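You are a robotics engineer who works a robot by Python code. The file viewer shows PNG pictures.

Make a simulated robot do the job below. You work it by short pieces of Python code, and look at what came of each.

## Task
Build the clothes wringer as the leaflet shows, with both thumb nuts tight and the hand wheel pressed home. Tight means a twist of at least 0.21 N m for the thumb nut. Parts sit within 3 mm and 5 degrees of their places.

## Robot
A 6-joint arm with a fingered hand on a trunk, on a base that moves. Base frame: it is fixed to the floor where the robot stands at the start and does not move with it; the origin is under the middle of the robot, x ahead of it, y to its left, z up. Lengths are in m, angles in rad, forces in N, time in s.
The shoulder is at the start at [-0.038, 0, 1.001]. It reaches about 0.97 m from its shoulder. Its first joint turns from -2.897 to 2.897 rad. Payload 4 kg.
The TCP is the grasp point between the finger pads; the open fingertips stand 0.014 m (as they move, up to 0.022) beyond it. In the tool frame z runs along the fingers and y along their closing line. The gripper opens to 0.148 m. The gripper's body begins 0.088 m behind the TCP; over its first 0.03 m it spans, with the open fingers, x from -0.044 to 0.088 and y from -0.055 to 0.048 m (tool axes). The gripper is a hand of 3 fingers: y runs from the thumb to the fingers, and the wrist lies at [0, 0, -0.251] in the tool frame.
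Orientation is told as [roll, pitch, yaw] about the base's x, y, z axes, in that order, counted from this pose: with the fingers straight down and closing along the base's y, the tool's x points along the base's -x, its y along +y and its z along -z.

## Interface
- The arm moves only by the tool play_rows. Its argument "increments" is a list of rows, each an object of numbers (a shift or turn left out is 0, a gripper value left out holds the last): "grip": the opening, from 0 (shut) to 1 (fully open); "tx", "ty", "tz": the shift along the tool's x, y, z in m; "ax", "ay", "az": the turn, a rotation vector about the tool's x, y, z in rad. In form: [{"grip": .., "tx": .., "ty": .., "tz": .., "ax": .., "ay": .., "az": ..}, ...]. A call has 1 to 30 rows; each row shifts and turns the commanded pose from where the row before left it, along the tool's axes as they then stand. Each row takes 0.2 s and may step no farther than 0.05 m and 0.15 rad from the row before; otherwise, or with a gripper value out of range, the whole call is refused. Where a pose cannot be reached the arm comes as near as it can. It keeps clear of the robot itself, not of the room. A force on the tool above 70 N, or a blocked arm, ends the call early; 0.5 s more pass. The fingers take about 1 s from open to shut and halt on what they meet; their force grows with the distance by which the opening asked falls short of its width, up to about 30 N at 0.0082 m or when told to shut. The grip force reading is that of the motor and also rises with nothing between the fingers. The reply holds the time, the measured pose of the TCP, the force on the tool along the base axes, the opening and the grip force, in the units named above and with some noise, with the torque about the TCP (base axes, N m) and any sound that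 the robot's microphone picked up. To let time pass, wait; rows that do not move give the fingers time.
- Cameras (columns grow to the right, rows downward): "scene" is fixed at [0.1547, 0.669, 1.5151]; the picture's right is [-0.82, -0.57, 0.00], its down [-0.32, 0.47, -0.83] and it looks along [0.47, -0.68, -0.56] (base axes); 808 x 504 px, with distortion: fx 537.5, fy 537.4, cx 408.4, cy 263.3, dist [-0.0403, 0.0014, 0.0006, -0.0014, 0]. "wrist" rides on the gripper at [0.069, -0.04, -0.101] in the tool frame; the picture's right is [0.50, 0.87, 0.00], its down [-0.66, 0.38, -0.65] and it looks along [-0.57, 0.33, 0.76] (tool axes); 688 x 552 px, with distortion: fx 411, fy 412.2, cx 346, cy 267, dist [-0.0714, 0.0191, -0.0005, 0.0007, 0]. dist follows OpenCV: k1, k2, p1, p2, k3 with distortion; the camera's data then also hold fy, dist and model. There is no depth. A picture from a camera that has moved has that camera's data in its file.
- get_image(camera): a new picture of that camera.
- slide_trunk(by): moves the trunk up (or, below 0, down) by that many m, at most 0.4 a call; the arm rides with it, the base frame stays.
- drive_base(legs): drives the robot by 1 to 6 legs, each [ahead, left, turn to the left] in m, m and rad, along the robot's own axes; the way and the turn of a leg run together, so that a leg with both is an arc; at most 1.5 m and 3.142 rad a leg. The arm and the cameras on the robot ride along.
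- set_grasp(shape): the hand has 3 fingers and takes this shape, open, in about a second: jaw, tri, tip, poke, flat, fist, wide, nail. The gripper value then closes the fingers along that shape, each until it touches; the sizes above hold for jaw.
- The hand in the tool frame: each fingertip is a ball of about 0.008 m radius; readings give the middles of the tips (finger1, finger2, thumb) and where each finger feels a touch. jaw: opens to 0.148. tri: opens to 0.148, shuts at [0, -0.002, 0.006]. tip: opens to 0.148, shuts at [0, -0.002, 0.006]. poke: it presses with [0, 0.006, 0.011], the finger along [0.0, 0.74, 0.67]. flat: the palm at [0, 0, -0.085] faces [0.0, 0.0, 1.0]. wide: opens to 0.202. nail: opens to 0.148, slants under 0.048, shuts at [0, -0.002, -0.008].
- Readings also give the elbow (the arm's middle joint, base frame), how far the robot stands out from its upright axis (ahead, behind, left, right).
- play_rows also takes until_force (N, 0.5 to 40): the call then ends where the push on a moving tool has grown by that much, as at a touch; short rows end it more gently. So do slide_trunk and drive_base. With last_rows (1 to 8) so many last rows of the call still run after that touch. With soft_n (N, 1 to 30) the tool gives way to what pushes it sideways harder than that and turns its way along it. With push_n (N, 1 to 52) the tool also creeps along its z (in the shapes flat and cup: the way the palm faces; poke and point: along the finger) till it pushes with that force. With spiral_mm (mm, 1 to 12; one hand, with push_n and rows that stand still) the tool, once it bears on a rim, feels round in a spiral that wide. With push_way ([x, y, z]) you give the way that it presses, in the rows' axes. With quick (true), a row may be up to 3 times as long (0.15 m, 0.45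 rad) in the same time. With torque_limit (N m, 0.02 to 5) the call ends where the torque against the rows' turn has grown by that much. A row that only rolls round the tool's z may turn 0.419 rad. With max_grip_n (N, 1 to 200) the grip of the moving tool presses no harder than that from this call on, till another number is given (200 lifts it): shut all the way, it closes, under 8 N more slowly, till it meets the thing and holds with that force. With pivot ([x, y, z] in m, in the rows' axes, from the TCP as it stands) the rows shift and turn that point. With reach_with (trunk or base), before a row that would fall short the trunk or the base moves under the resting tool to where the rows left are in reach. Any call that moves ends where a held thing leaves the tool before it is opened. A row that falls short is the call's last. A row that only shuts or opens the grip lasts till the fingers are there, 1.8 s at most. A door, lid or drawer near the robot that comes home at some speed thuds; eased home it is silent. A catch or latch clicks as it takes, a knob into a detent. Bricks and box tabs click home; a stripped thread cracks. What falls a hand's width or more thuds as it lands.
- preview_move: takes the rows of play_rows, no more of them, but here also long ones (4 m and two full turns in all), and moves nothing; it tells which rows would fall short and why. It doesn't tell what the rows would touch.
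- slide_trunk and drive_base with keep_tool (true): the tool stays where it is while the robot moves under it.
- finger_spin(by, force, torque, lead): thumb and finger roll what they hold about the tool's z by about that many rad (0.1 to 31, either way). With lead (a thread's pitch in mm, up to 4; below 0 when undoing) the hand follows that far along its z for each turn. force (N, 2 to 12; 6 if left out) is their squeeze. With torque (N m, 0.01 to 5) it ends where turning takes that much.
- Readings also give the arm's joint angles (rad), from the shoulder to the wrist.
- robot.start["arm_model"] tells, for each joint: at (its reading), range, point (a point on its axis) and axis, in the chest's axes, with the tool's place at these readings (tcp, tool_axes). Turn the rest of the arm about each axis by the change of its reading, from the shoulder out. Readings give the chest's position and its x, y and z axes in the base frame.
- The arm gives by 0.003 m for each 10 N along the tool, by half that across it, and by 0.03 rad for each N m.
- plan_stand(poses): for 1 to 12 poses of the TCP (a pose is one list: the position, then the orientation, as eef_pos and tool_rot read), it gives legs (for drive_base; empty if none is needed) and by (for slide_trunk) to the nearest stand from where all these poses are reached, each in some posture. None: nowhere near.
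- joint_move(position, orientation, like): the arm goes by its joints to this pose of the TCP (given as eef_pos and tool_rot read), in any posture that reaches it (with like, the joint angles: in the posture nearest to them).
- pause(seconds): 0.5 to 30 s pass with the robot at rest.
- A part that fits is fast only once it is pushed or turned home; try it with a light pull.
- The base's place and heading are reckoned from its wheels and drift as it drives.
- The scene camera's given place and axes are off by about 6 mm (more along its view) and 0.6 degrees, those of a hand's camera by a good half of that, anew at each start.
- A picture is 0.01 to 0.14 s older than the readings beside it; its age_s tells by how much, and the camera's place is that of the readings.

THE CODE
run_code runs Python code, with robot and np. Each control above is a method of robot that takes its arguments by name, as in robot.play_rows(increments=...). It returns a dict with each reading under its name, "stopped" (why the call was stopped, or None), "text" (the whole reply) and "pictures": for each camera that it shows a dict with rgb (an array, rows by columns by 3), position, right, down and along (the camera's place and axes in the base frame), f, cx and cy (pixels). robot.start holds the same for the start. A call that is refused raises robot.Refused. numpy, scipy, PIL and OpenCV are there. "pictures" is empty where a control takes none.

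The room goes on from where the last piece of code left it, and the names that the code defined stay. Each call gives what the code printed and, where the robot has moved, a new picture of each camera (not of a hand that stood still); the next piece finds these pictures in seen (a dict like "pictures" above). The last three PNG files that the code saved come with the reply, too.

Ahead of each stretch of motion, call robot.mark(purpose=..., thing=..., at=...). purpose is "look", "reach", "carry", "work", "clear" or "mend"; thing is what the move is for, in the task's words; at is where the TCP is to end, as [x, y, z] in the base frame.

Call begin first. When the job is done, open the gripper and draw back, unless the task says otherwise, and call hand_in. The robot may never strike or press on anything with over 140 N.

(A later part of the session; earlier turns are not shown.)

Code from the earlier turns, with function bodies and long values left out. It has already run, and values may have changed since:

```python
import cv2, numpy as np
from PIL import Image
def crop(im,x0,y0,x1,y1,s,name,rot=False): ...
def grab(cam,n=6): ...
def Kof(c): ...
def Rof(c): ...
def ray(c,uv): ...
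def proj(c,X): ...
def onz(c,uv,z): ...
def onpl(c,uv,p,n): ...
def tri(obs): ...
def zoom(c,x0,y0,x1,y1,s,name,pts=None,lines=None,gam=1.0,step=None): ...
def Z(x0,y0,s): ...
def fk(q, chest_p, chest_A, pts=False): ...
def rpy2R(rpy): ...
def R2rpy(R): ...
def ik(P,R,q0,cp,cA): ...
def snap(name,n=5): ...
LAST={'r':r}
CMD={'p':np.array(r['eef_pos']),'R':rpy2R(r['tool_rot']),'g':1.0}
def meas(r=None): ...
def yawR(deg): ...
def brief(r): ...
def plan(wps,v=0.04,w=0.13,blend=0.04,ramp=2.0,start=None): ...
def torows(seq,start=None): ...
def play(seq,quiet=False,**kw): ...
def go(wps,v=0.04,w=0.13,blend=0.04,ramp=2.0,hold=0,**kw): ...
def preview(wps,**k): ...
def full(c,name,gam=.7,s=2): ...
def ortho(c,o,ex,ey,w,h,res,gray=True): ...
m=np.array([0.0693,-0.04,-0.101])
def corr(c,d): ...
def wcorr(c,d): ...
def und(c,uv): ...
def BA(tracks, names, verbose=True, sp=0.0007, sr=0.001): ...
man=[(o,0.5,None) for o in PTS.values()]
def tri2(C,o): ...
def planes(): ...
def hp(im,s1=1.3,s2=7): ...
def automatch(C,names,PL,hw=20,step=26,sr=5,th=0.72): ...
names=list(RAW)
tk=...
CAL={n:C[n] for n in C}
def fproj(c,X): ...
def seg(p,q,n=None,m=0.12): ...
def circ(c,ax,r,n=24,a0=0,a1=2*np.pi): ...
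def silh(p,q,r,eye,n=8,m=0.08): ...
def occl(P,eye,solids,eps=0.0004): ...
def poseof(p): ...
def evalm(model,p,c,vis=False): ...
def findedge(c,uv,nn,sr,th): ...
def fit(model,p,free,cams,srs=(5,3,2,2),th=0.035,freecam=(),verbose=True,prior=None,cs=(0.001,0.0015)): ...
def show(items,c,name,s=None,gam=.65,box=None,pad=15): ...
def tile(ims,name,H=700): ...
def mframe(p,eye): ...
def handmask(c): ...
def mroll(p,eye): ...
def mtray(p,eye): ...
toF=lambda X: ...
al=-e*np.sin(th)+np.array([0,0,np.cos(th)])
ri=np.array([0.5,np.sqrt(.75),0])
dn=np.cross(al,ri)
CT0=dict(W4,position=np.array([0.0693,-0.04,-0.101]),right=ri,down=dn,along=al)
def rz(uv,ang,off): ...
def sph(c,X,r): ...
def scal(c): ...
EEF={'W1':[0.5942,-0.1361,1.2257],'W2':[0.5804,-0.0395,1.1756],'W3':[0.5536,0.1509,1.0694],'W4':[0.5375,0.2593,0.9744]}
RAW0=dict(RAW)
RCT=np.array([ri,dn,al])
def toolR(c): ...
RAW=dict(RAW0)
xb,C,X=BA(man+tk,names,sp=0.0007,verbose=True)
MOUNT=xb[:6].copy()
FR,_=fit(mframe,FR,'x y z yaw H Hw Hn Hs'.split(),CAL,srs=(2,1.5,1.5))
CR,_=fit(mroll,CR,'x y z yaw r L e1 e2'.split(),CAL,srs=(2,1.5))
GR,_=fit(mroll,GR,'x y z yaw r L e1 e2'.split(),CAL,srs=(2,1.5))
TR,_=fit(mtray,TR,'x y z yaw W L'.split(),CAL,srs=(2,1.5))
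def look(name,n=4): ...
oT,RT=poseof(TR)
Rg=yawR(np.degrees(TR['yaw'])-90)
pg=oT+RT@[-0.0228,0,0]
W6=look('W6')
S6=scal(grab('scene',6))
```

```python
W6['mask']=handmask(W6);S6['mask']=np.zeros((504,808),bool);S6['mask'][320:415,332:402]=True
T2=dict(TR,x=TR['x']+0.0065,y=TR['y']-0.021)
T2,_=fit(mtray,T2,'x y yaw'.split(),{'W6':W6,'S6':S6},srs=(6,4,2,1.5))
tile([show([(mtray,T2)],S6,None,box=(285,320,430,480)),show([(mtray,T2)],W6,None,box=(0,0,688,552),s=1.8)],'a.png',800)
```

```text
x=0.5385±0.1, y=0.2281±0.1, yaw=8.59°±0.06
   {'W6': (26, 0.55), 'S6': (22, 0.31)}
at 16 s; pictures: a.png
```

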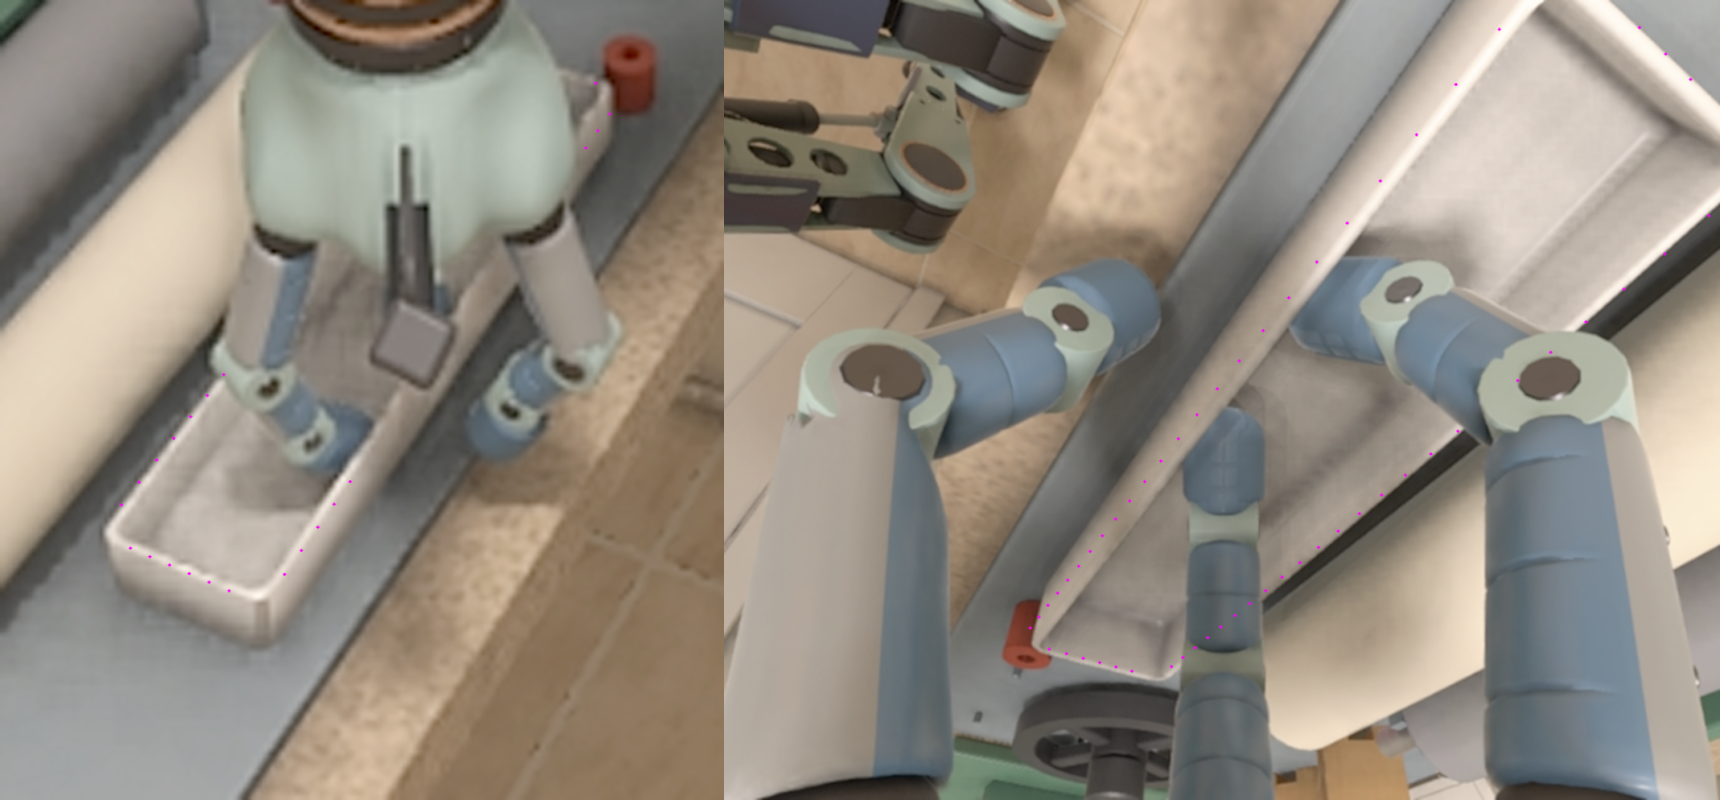

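```python
oT,RT=poseof(T2);Rg=yawR(np.degrees(T2['yaw'])-90-0.2)
pg=oT+RT@[-0.0222,0,0];pg[2]=TR['z']-0.0045;p,R=meas();CMD['p']=p
robot.mark(purpose='mend',thing='drip tray',at=pg.tolist())
r=go([(p+RT@[0.0045,-0.002,0],Rg,None),(pg+RT@[0.001,0,0],Rg,None)],v=0.01,blend=0.003,ramp=0,quiet=True)
def grip(g,n=2,**kw):
    seq=[(CMD['p'],CMD['R'],g)]*n; return play(seq,**kw)
r=grip(0.0,3,max_grip_n=20)
W7=look('W7');full(W7,'a.png',s=1.6)
```

```text
t 18.6 pos [0.5175, 0.2253, 0.8916] rpy° [ -0.17   0.17 -81.65] F [-0.3, 0.3, 0.6] M [0.03, 0.03, 0.01] open 0.0032 gf 20.1 stop None
    mean force: [-0.03, 0.09, 0.03] | fingertips: [[0.0051, 0.0056, 0.0039], [-0.0047, 0.0052, 0.0051], [0.0007, -0.0083, 0.0051]] | touch: [[0.0036, 0.0014, 0.0046], [-0.002, 0.0013, 0.0053], [0.0003, -0.004, 0.0049]] | joint angles: [-0.709, 0.239, 0.0, 2.323, -0.216, 0.471, 0.749] | joints allow a turn about the tool's z of: [2.269, -3.665]
at 19 s; pictures: scene, wrist, a.png
```

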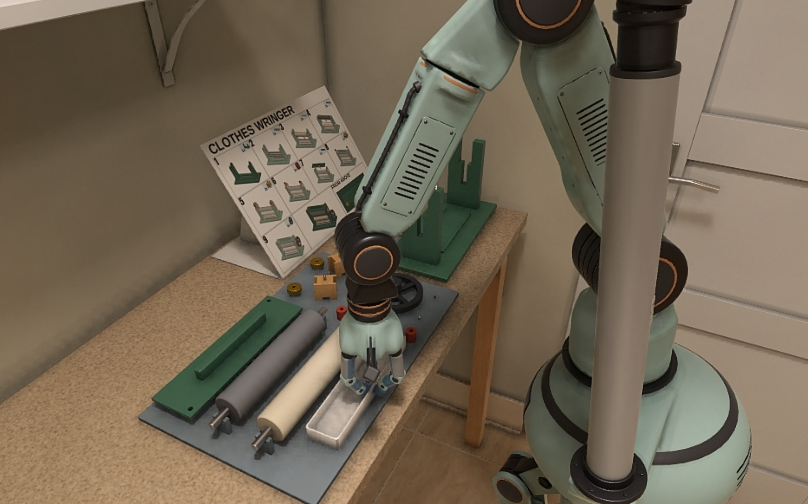

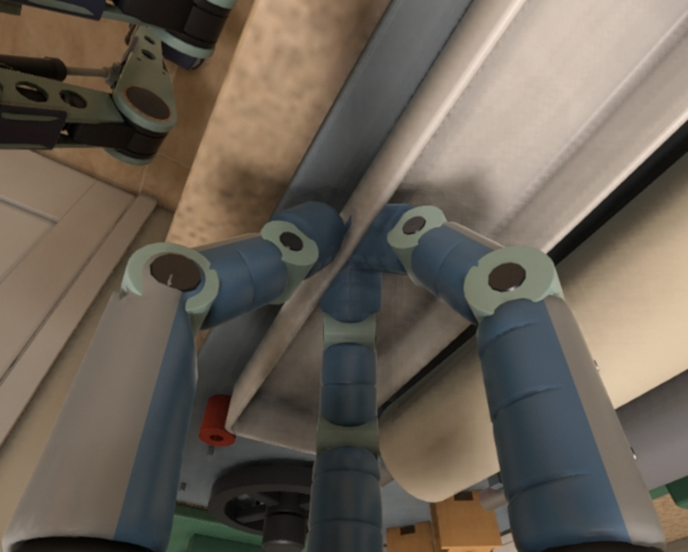

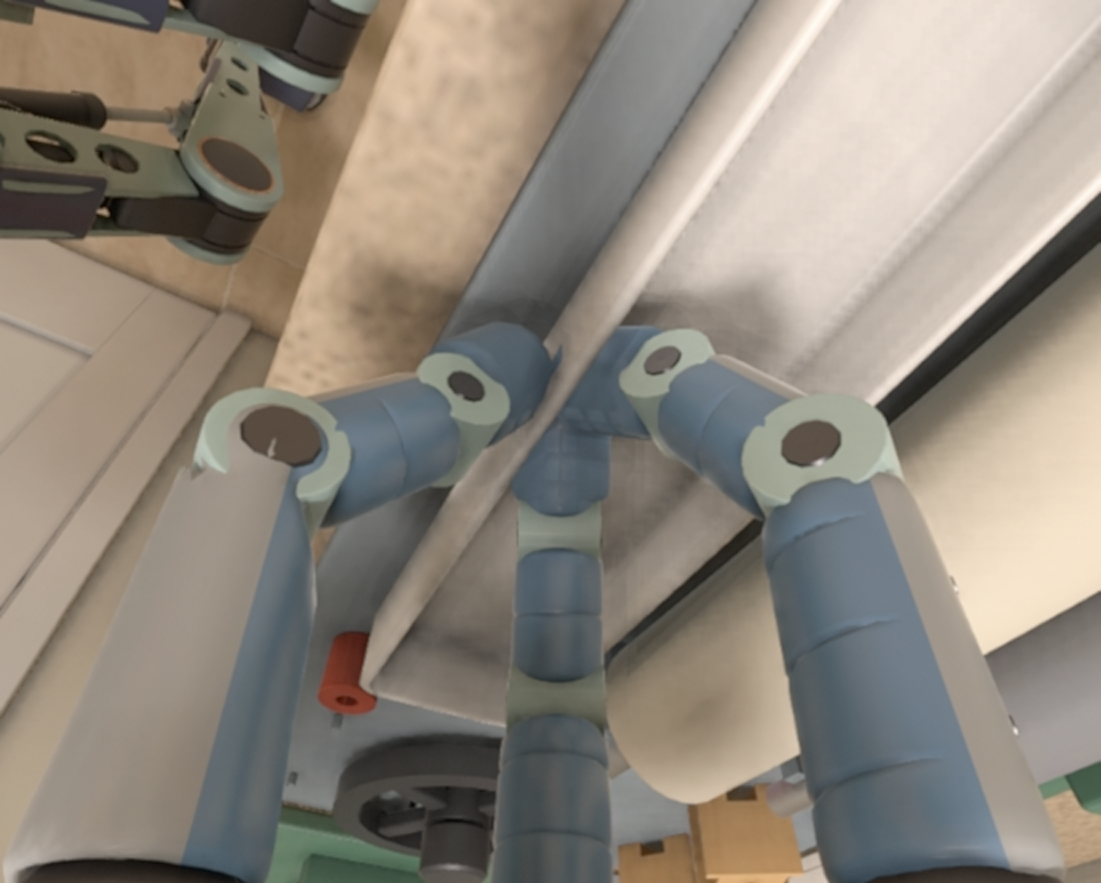

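```python
oF,RF=poseof(FR);F=lambda x,y,z:oF+RF@np.array([x,y,z]);toF=lambda X:RF.T@(np.array(X)-oF)
RA=yawR(np.degrees(FR['yaw'])-90)
p,R=meas();print(toF(p))
robot.mark(purpose='carry',thing='drip tray',at=F(-0.024,0,0.023).tolist())
r=go([(p+[0,0,0.085],None,None),(F(-0.112,0.0,0.075),RA,None)],v=0.035,blend=0.04)
W8=look('W8');S8=scal(grab('scene',6));full(W8,'a.png',s=1.6)
```

```text
[-0.0792  0.4945  0.0122]
t 22.9 pos [0.57, -0.2671, 0.9541] rpy° [  0.11   0.06 -80.1 ] F [0.4, -0.7, -1.1] M [-0.04, 0.03, 0.02] open 0.0029 gf 19.6 stop None
    fingertips: [[0.0067, 0.0043, 0.0036], [-0.005, 0.0044, 0.0047], [-0.0002, -0.0084, 0.0067]] | touch: [[0.0044, 0.0012, 0.0049], [-0.0028, 0.0011, 0.0051], [-0.0002, -0.0039, 0.0051]] | joint angles: [0.723, 0.227, 0.0, 2.068, 0.155, 0.737, -1.004] | joints allow a turn about the tool's z of: [4.014, -1.92]
at 23 s; pictures: scene, wrist, a.png
```

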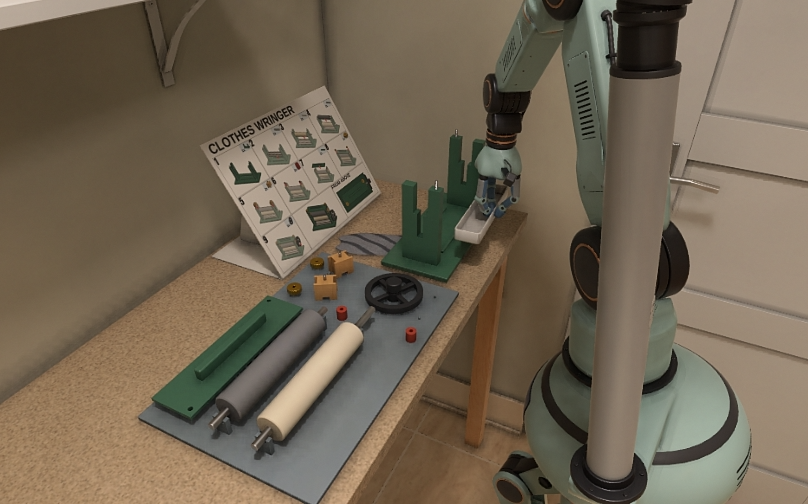

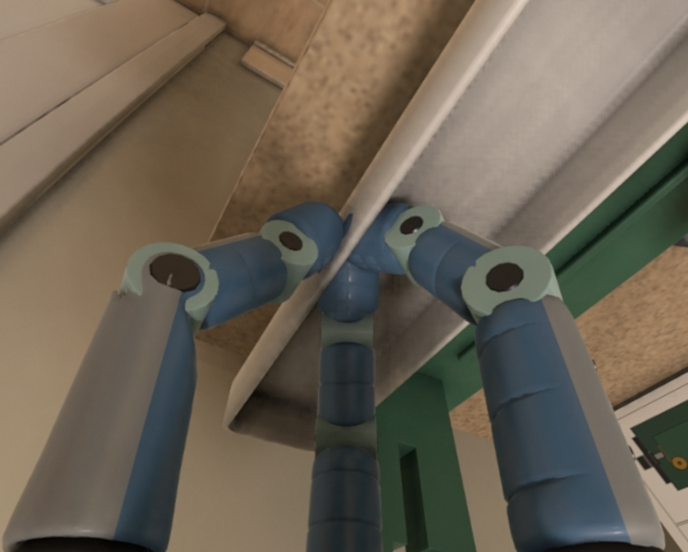

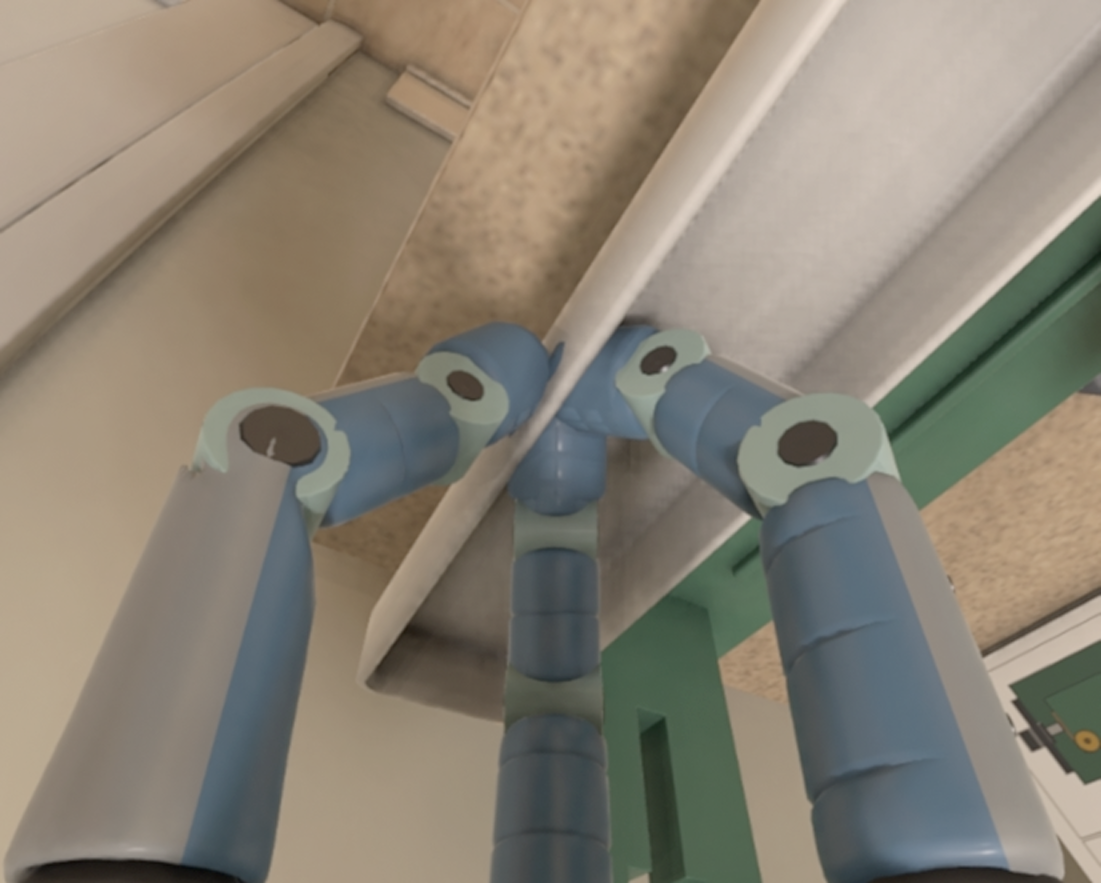

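```python
def boxsil(lo,hi,eye,n=(6,20,4),m=0.1,rho=0,all_=False):
    lo=np.array(lo,float);hi=np.array(hi,float);E=[]
    for ax in range(3):
        o=[i for i in range(3) if i!=ax]
        for s0 in(0,1):
            for s1 in(0,1):
                p=lo.copy();q=lo.copy();q[ax]=hi[ax];v=[]
                for i,s in zip(o,(s0,s1)):
                    p[i]=q[i]=(hi if s else lo)[i]-(rho if s else -rho);v.append((eye[i]-(hi if s else lo)[i])*(1 if s else -1)>0)
                if rho>0:
                    out=np.zeros(3);out[o[0]]=2*s0-1;out[o[1]]=2*s1-1
                    e=max(silh(p,q,rho,eye,n[ax],m),key=lambda e:(e[0][0]-p)@out)
                else: e=seg(p,q,n[ax],m)
                if v[0]==v[1] and not(all_ and v[0]): e=(e[0]*np.nan_to_num(1.0),e[1],False)
                E.append(e)
    return E
def evalm(model,p,c,vis=False):
    o,R=poseof(p);eye=R.T@(c['position']-o);E,S=model(p,eye)
    P=np.vstack([e[0] for e in E]);T=np.vstack([e[1] for e in E]);W=P@R.T+o
    if not vis: return fproj(c,W)
    use=np.concatenate([np.broadcast_to(e[2] if len(e)>2 else True,len(e[0])) for e in E])
    uv=fproj(c,W);t=fproj(c,W+1e-4*T@R.T)-uv;t/=np.linalg.norm(t,axis=1)[:,None]+1e-12
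    h,w=c['rgb'].shape[:2]
    ok=use&~occl(P,eye,S)&(uv[:,0]>5)&(uv[:,0]<w-6)&(uv[:,1]>5)&(uv[:,1]<h-6)
    if 'mask' in c: ok&=~c['mask'][np.clip(uv[:,1].round().astype(int),0,h-1),np.clip(uv[:,0].round().astype(int),0,w-1)]
    return uv,np.c_[-t[:,1],t[:,0]],ok
def mtray2(p,eye):
    W,L,H=p['W'],p['L'],p['H'];E=boxsil((-W,-L,-H),(W,L,0),eye,n=(8,40,3),m=0.08,rho=0.0015)[:8]
    return E,[]
TR['H']=0.027
TR,_=fit(mtray2,TR,'x y z yaw W L H'.split(),{n:CAL[n] for n in('S0','W0','W1','W3','W4')},srs=(3,2,1.5))
def polymask(c,polys):
    mm=np.zeros(c['rgb'].shape[:2],np.uint8)
    for pl in polys: cv2.fillPoly(mm,[np.array(pl,np.int32)],1)
    return mm>0
shut=[[(0,552),(105,290),(120,240),(200,235),(270,205),(320,195),(400,192),(450,205),(560,245),(672,552)]]
W8['mask']=polymask(W8,[[(0,552),(105,290),(120,240),(200,235),(270,205),(320,195),(400,192),(450,205),(560,245),(672,552),(500,552),(472,320),(410,280),(385,280),(385,552),(300,552),(315,290),(210,330),(175,552)]])
S8['mask']=polymask(S8,[[(470,130),(530,130),(525,220),(480,220)]])
p,R=W8['tool'];c0=p+RF@[0.0235,0,0.005]
T3=dict(TR,x=c0[0],y=c0[1],z=c0[2],yaw=FR['yaw'],rx=0,ry=0)
T3,_=fit(mtray2,T3,'x y z yaw rx ry'.split(),{'W8':W8,'S8':S8},srs=(8,5,3,2,1.5))
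print(toF(poseof(T3)[0]),toF(p))
tile([show([(mtray2,T3)],S8,None),show([(mtray2,T3),(mframe,FR)],W8,None,box=(0,0,688,552),s=1.8)],'a.png',900)
```

```text
x=0.5311±0.1, y=0.2535±0.2, z=0.8999±0.2, yaw=9.38°±0.04, W=0.0265±0.1, L=0.1121±0.3, H=0.0294±0.4
   {'S0': (72, 0.3), 'W0': (96, 0.11), 'W1': (8, 0.16), 'W3': (18, 0.52), 'W4': (75, 0.2)} 
x=0.5950±0.3, y=-0.2681±0.6, z=0.9614±0.2, yaw=11.26°±0.06, rx=0.22°±0.09, ry=1.06°±0.97
   {'W8': (48, 0.08), 'S8': (53, 0.53)} 
[-0.0868 -0.0049  0.082 ] [-0.1108  0.0001  0.0747]
at 23 s; pictures: a.png
```

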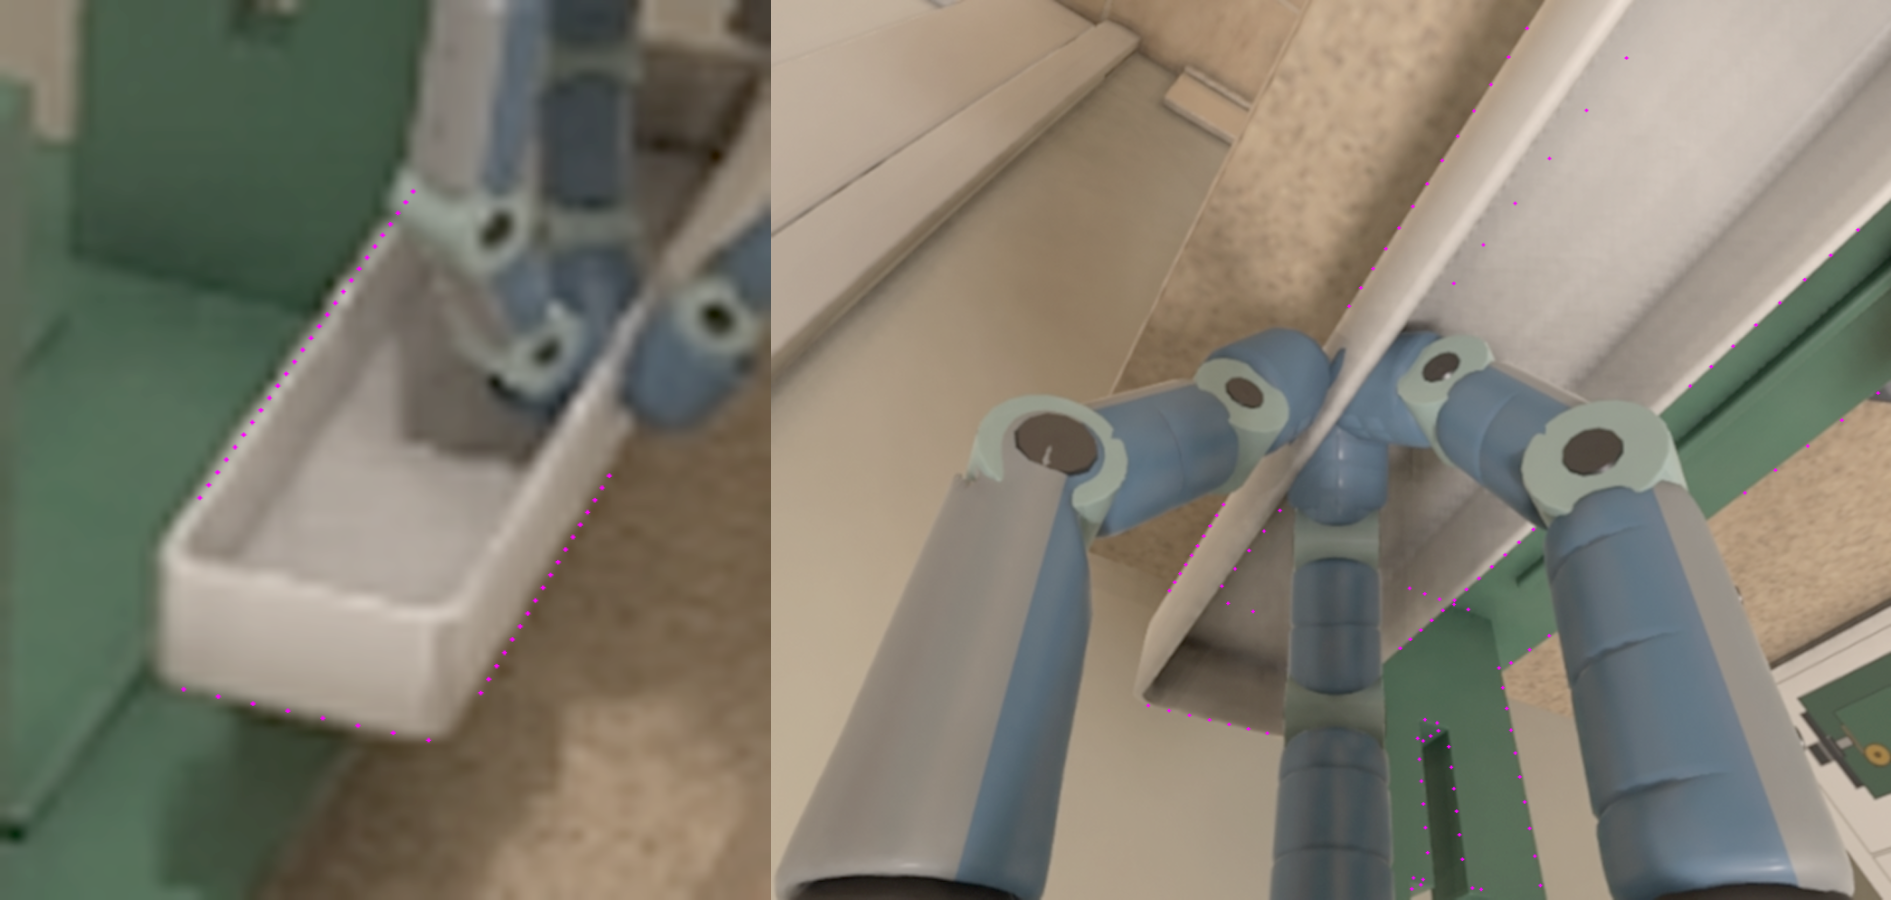

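```python
def inhand(c,p):
    tp,tR=c['tool'];o,R=poseof(p);return tR.T@(o-tp),tR.T@R
def toolfor(h,o,R):
    tR=R@h[1].T;return o-tR@h[0],tR
def sync(c=None):
    if c is not None: CMD['p'],CMD['R']=c['tool'][0].copy(),c['tool'][1].copy()
    else: CMD['p'],CMD['R']=meas()
T3['ry']=0.0
T3,_=fit(mtray2,T3,'x y z yaw rx'.split(),{'W8':W8,'S8':S8},srs=(2,1.5))
hT=inhand(W8,T3);print(hT[0]);sync(W8)
a=toolfor(hT,F(-0.066,-0.0005,0.075),RF);b=toolfor(hT,F(0,-0.0005,0.068),RF);c_=toolfor(hT,F(0,-0.0005,0.040),RF)
r=go([a,b,c_],v=0.015,blend=0.02)
W9=look('W9');S9=scal(grab('scene',6))
W9['mask']=W8['mask'];o=W9['tool'][0]+W9['tool'][1]@hT[0];T4=dict(T3,x=o[0],y=o[1],z=o[2],yaw=FR['yaw'],rx=0,ry=0)
tile([show([(mtray2,T4)],S9,None),show([(mtray2,T4),(mframe,FR)],W9,None,box=(0,0,688,552),s=1.8)],'a.png',900)
```

```text
x=0.5947±0.1, y=-0.2683±0.5, z=0.9612±0.1, yaw=11.28°±0.06, rx=0.26°±0.09
   {'W8': (49, 0.07), 'S8': (52, 0.58)} 
[-0.0052  0.0238 -0.0071]
t 25.4 pos [0.656, -0.2479, 0.9118] rpy° [  0.11  -0.29 -81.47] F [0.4, -2.9, 0.2] M [0.0, 0.04, -0.02] open 0.003 gf 20.0 stop None
    fingertips: [[0.0067, 0.0043, 0.0036], [-0.005, 0.0044, 0.0047], [-0.0005, -0.0096, 0.0048]] | touch: [[0.0038, 0.0004, 0.0059], [-0.0033, 0.0009, 0.0051], [0.0006, -0.0036, 0.006]] | joint angles: [0.559, 0.401, 0.0, 1.899, 0.12, 0.707, -0.792] | joints allow a turn about the tool's z of: [3.665, -2.094]
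at 25 s; pictures: scene, wrist, a.png
```

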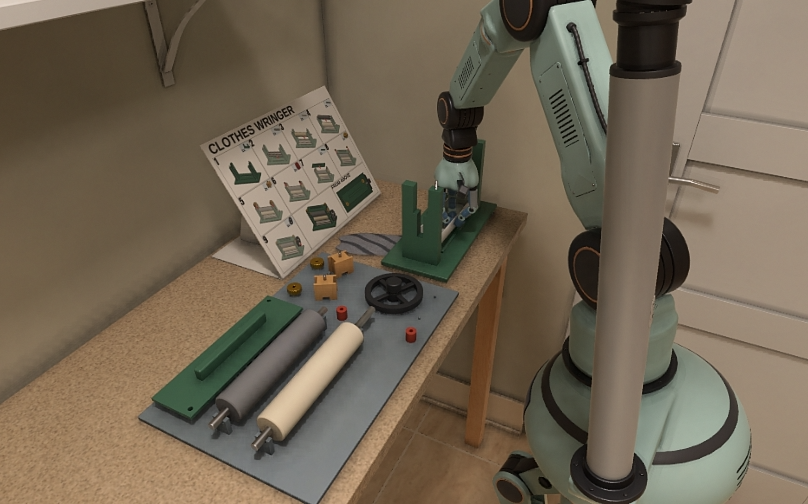

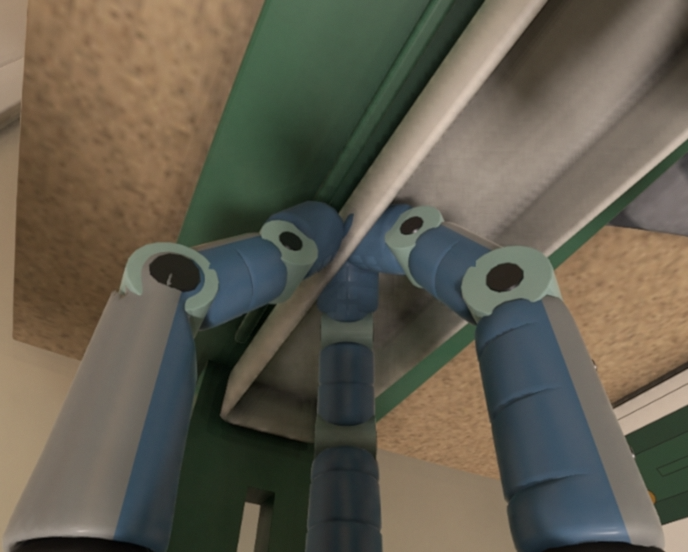

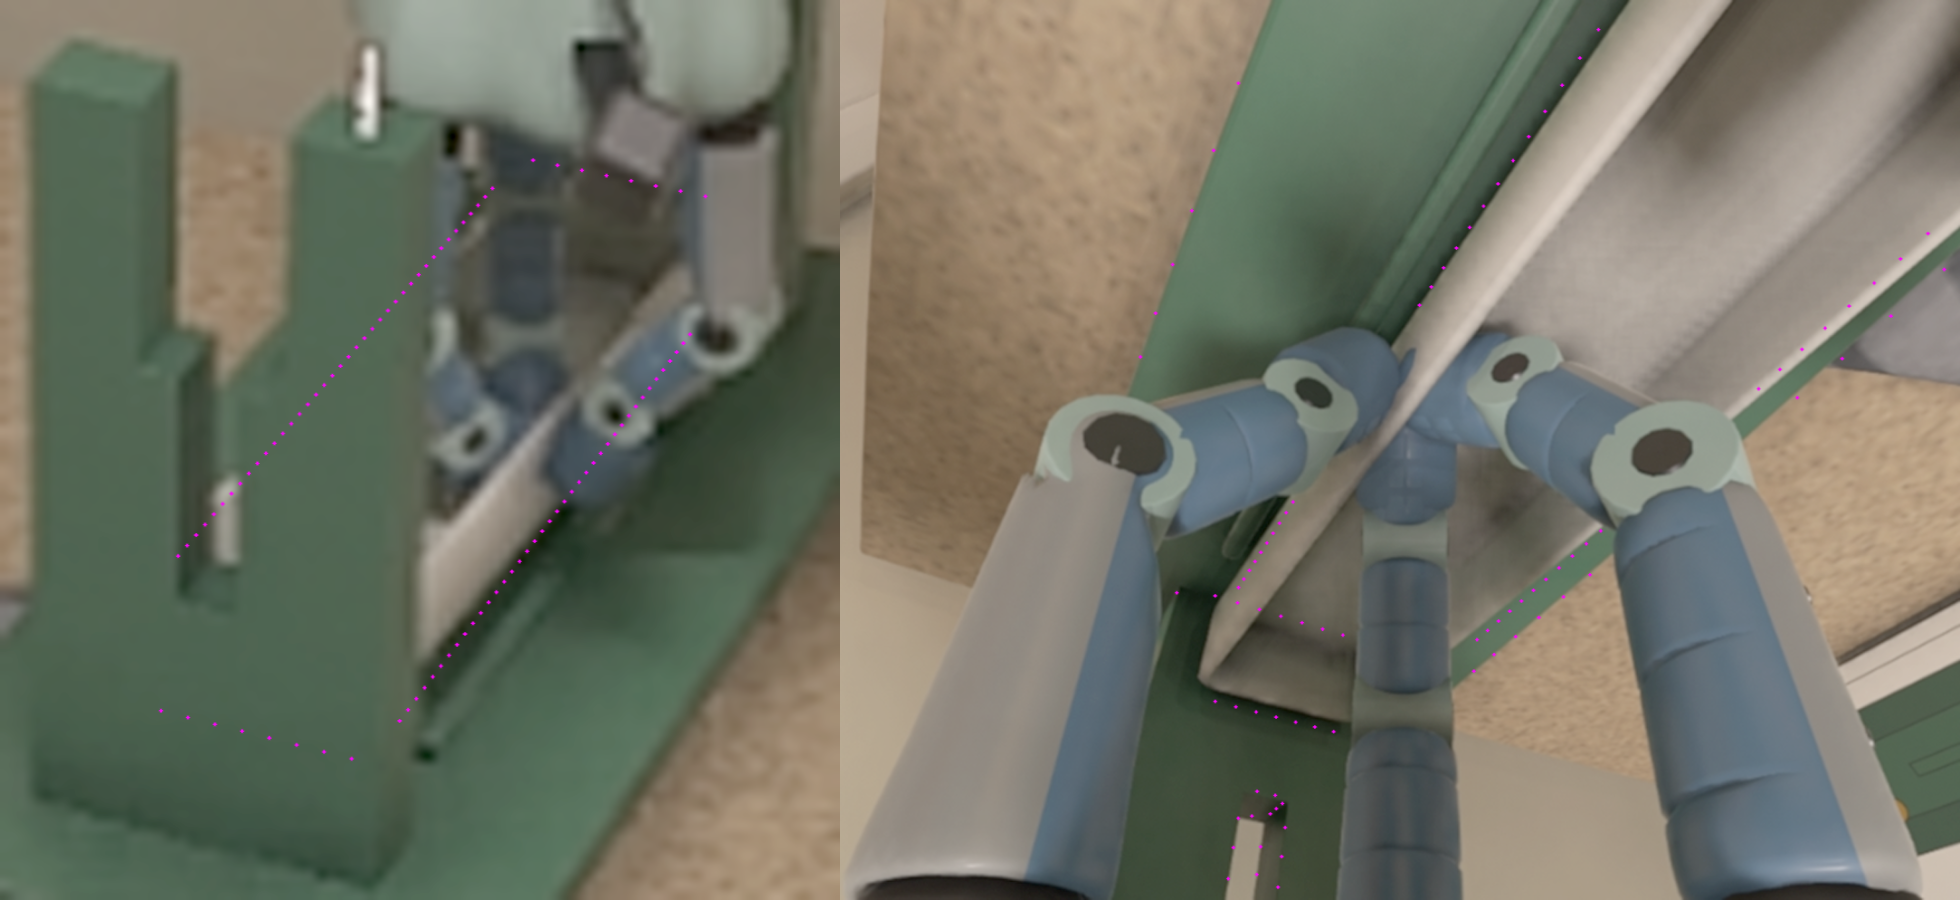

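```python
S9['mask']=polymask(S9,[[(433,120),(485,120),(485,245),(438,250)]])
F9,_=fit(mframe,FR,'x y yaw'.split(),{'S9':S9},srs=(3,2,1.5));F0,_=fit(mframe,FR,'x y yaw'.split(),{'S0':CAL['S0']},srs=(3,2,1.5))
def mtray3(p,eye):
    W,L,H=p['W'],p['L'],p['H'];E=boxsil((-W,-L,-H),(W,L,0),eye,n=(8,40,3),m=0.08,rho=0.0015)[:8]
    E+=[seg((-W,k*L,0),(W,k*L,0),8,.2) for k in(1,-1)]+[seg((k*W,-L,0),(k*W,L,0),20,.05) for k in(1,-1)]
    return E,[]
tile([show([(mtray3,TR)],CAL[n],None) for n in('W0','S0')],'a.png',700)
o=poseof(TR);
ims=[np.ascontiguousarray(ortho(CAL[n],o[0]+o[1]@[0.04,0.135,zz],-o[1][:,1],-o[1][:,0],1080,320,0.00025,False)) for zz in(0,-0.003) for n in('S0','W0','W4')]
for a in ims:
    for yy in(0.112,0.115,0.118):
        for k in(1,-1): cv2.line(a,(int((0.135-k*yy)/0.00025),130),(int((0.135-k*yy)/0.00025),190),(255,0,0),1)
Image.fromarray(np.hstack([np.vstack(ims[:3]),np.vstack(ims[3:])])).save('b.png')
```

```text
x=0.6796±0.4, y=-0.2481±0.4, yaw=9.93°±0.19
   {'S9': (147, 0.2)} 
x=0.6805±0.2, y=-0.2496±0.3, yaw=9.85°±0.05
   {'S0': (348, 0.2)}
at 25 s; pictures: a.png
```

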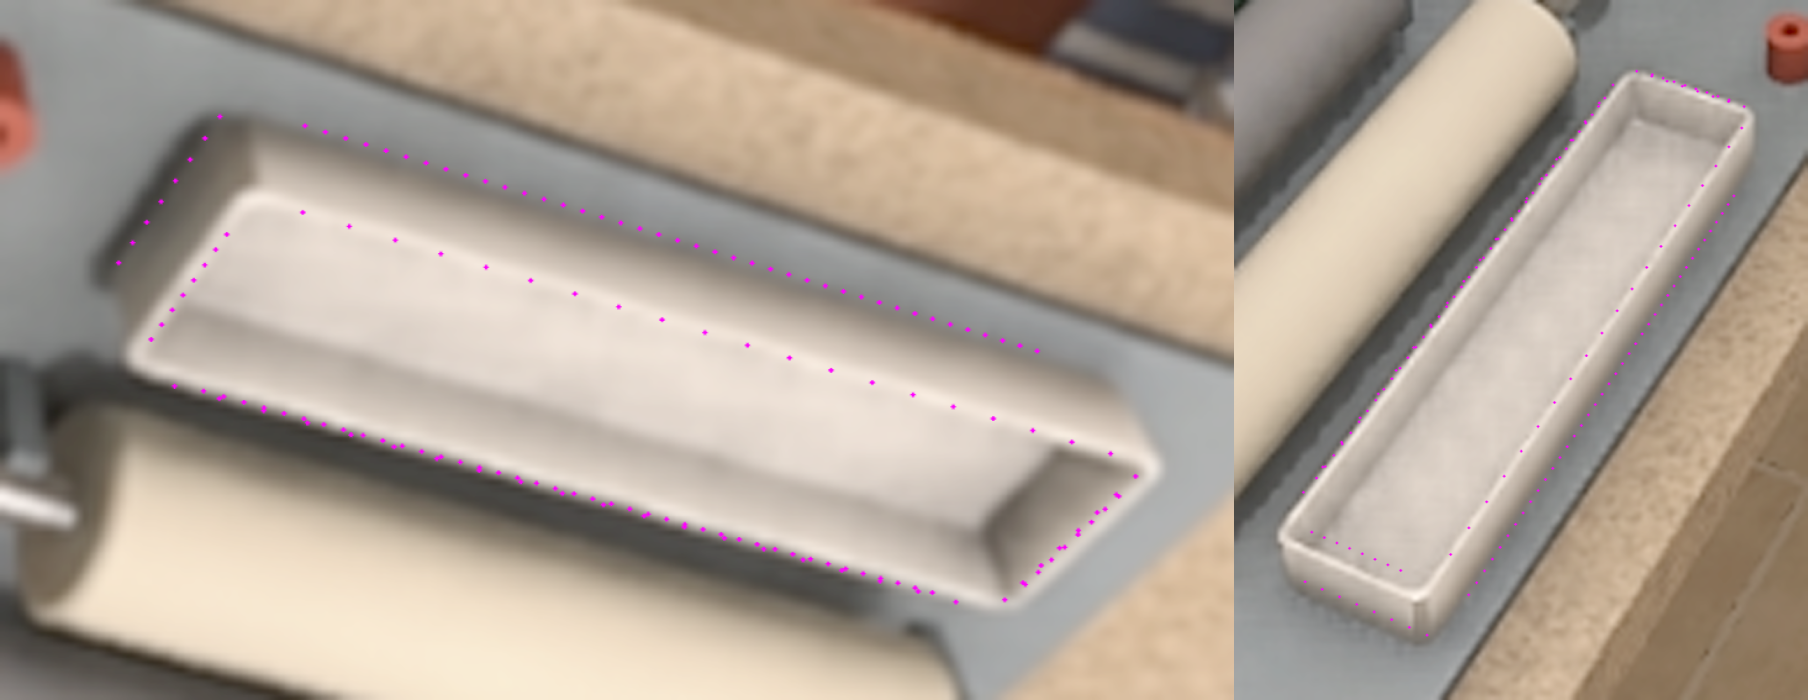

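```python
TR.update(x=0.5305,y=0.256,z=0.8955,L=0.118,W=0.028,H=0.026)
TR,_=fit(mtray2,TR,'x y z yaw W L'.split(),{n:CAL[n] for n in('S0','W0','W1','W3','W4')},srs=(2,1.5,1.5))
tile([show([(mtray3,TR)],CAL[n],None) for n in('W0','S0')],'a.png',700)
tile([show([(mtray3,TR)],CAL[n],None) for n in('W3','W4')],'b.png',700)
```

```text
x=0.5298±0.1, y=0.2561±0.2, z=0.8990±0.2, yaw=9.39°±0.05, W=0.0277±0.1, L=0.1161±0.2
   {'S0': (75, 0.2), 'W0': (96, 0.15), 'W1': (8, 0.19), 'W3': (19, 0.61), 'W4': (44, 0.15)}
at 25 s; pictures: a.png, b.png
```

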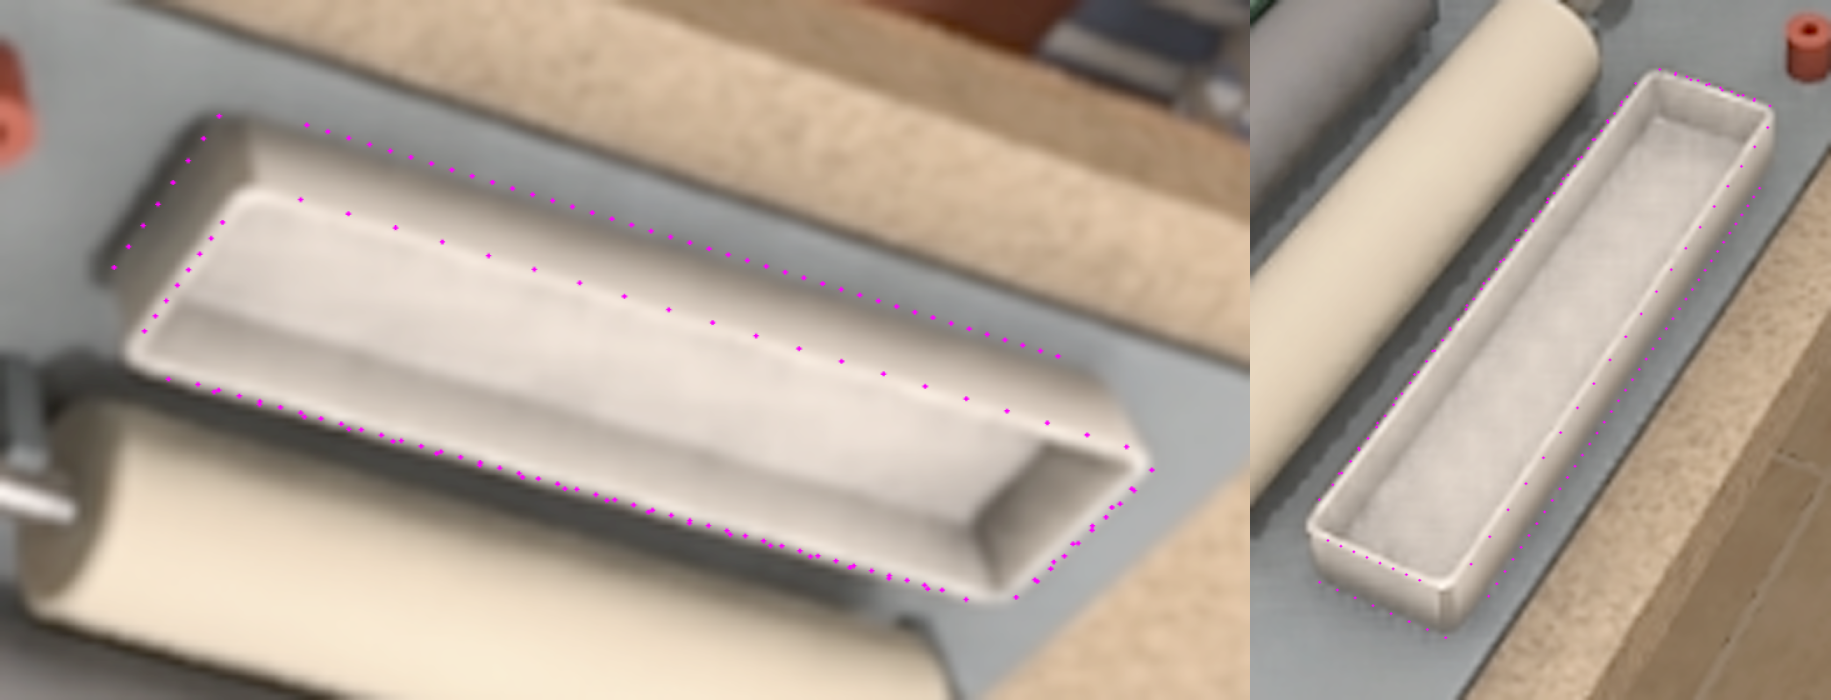

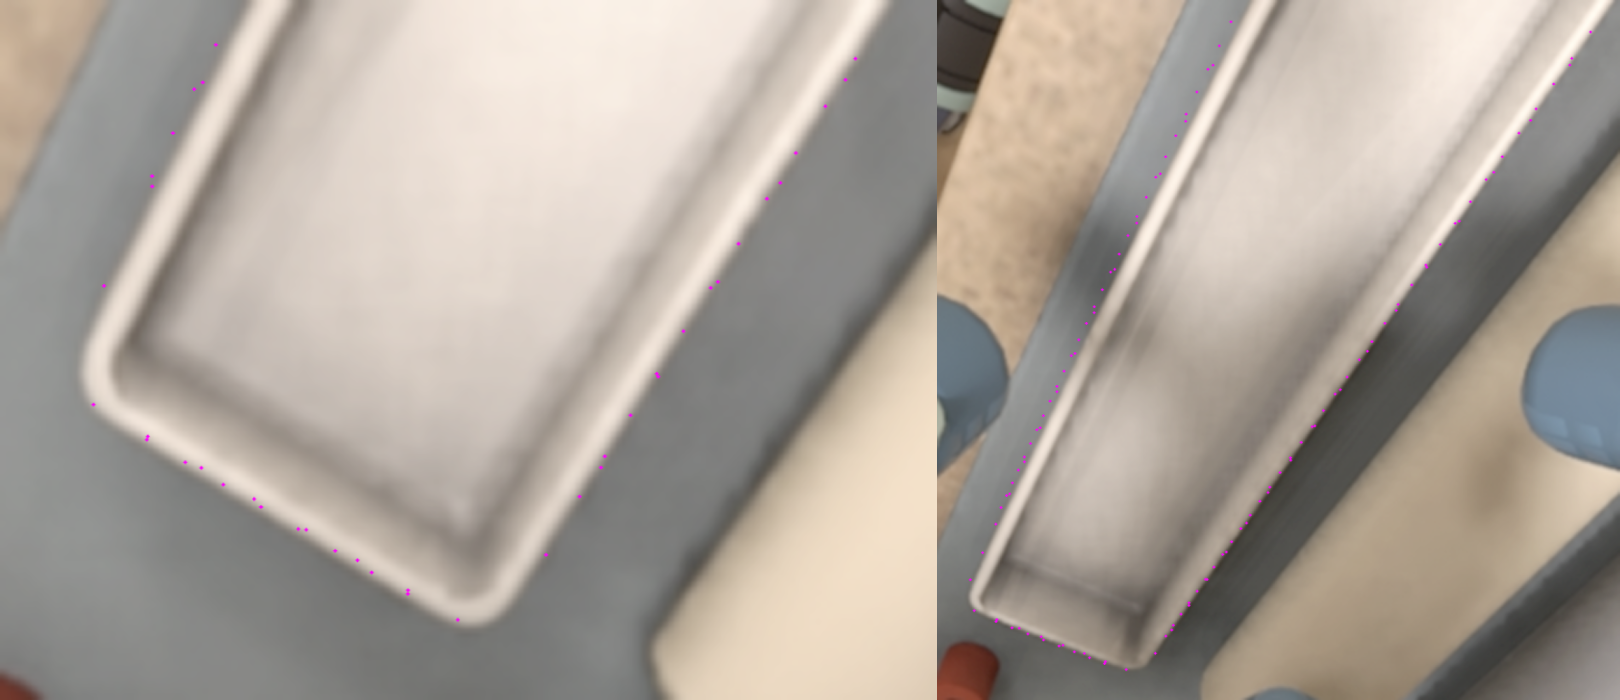

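```python
def mtray4(p,eye):
    W,L,H,rb=p['W'],p['L'],p['H'],p['rb']
    A=boxsil((-W,-L,-H),(W,L,0),eye,n=(8,40,3),m=0.1,rho=0.0015);B=boxsil((-W,-L,-H),(W,L,0),eye,n=(8,40,3),m=0.1,rho=rb)
    E=[B[0],A[1],B[2],A[3],B[4],A[5],B[6],A[7]]
    E[0]=(E[0][0],E[0][1],(len(E[0])==2));
    for i in(2,3): E[i]=(E[i][0],E[i][1],(len(E[i])==2))
    return E,[]
TR.update(x=0.5308,y=0.2542,z=0.897,W=0.0272,L=0.1147,H=0.028,rb=0.004)
TR,_=fit(mtray4,TR,'x y z yaw W L rb'.split(),{n:CAL[n] for n in('S0','W0','W1','W3','W4')},srs=(2,1.5,1.5))
tile([show([(mtray4,TR)],CAL[n],None) for n in('W0','S0')],'a.png',700)
T3=dict(T3,**{k:TR[k] for k in('W','L','H','rb')});T3['z']-=0.002
T3,_=fit(mtray4,T3,'x y z yaw rx'.split(),{'W8':W8,'S8':S8},srs=(5,3,2,1.5));print(toF(poseof(T3)[0]),inhand(W8,T3)[0])
hT=inhand(W8,T3);o=W9['tool'][0]+W9['tool'][1]@hT[0];T4=dict(T3,x=o[0],y=o[1],z=o[2],yaw=FR['yaw']-0.02,rx=0.02,ry=0)
S9b=dict(S9,mask=~polymask(S9,[[(440,225),(452,222),(452,245),(440,250)]]))
T4,_=fit(mtray4,T4,'x y z yaw rx'.split(),{'W9':W9,'S9':S9b},srs=(8,5,3,2,1.5),prior={'x':.002,'y':.002,'z':.002});print(toF(poseof(T4)[0]),inhand(W9,T4)[0],np.degrees(T4['yaw']-FR['yaw']))
tile([show([(mtray4,T3)],S8,None),show([(mtray4,T4),(mframe,FR)],W9,None,box=(0,0,688,552),s=1.8)],'b.png',900)
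```

```text
x=0.5311±0.1, y=0.2535±0.2, z=0.8997±0.2, yaw=9.38°±0.04, W=0.0265±0.1, L=0.1124±0.3, rb=0.0000±0.6
   {'S0': (74, 0.29), 'W0': (96, 0.11), 'W1': (7, 0.17), 'W3': (14, 0.37), 'W4': (76, 0.19)} 
x=0.5963±0.2, y=-0.2750±0.8, z=0.9603±0.2, yaw=10.55°±0.08, rx=-2.17°±0.21
   {'W8': (45, 0.11), 'S8': (51, 0.71)} 
[-0.0866 -0.0119  0.0809] [-0.012   0.0242 -0.0062]
x=0.6818±0.2, y=-0.2606±1.0, z=0.9182±0.2, yaw=8.93°±0.07, rx=1.86°±0.15
   {'W9': (54, 0.15), 'S9': (15, 0.84)} 
[ 0.0001 -0.0123  0.0389] [-0.0167  0.0238 -0.0059] -0.8596503628571146
at 25 s; pictures: a.png, b.png
```

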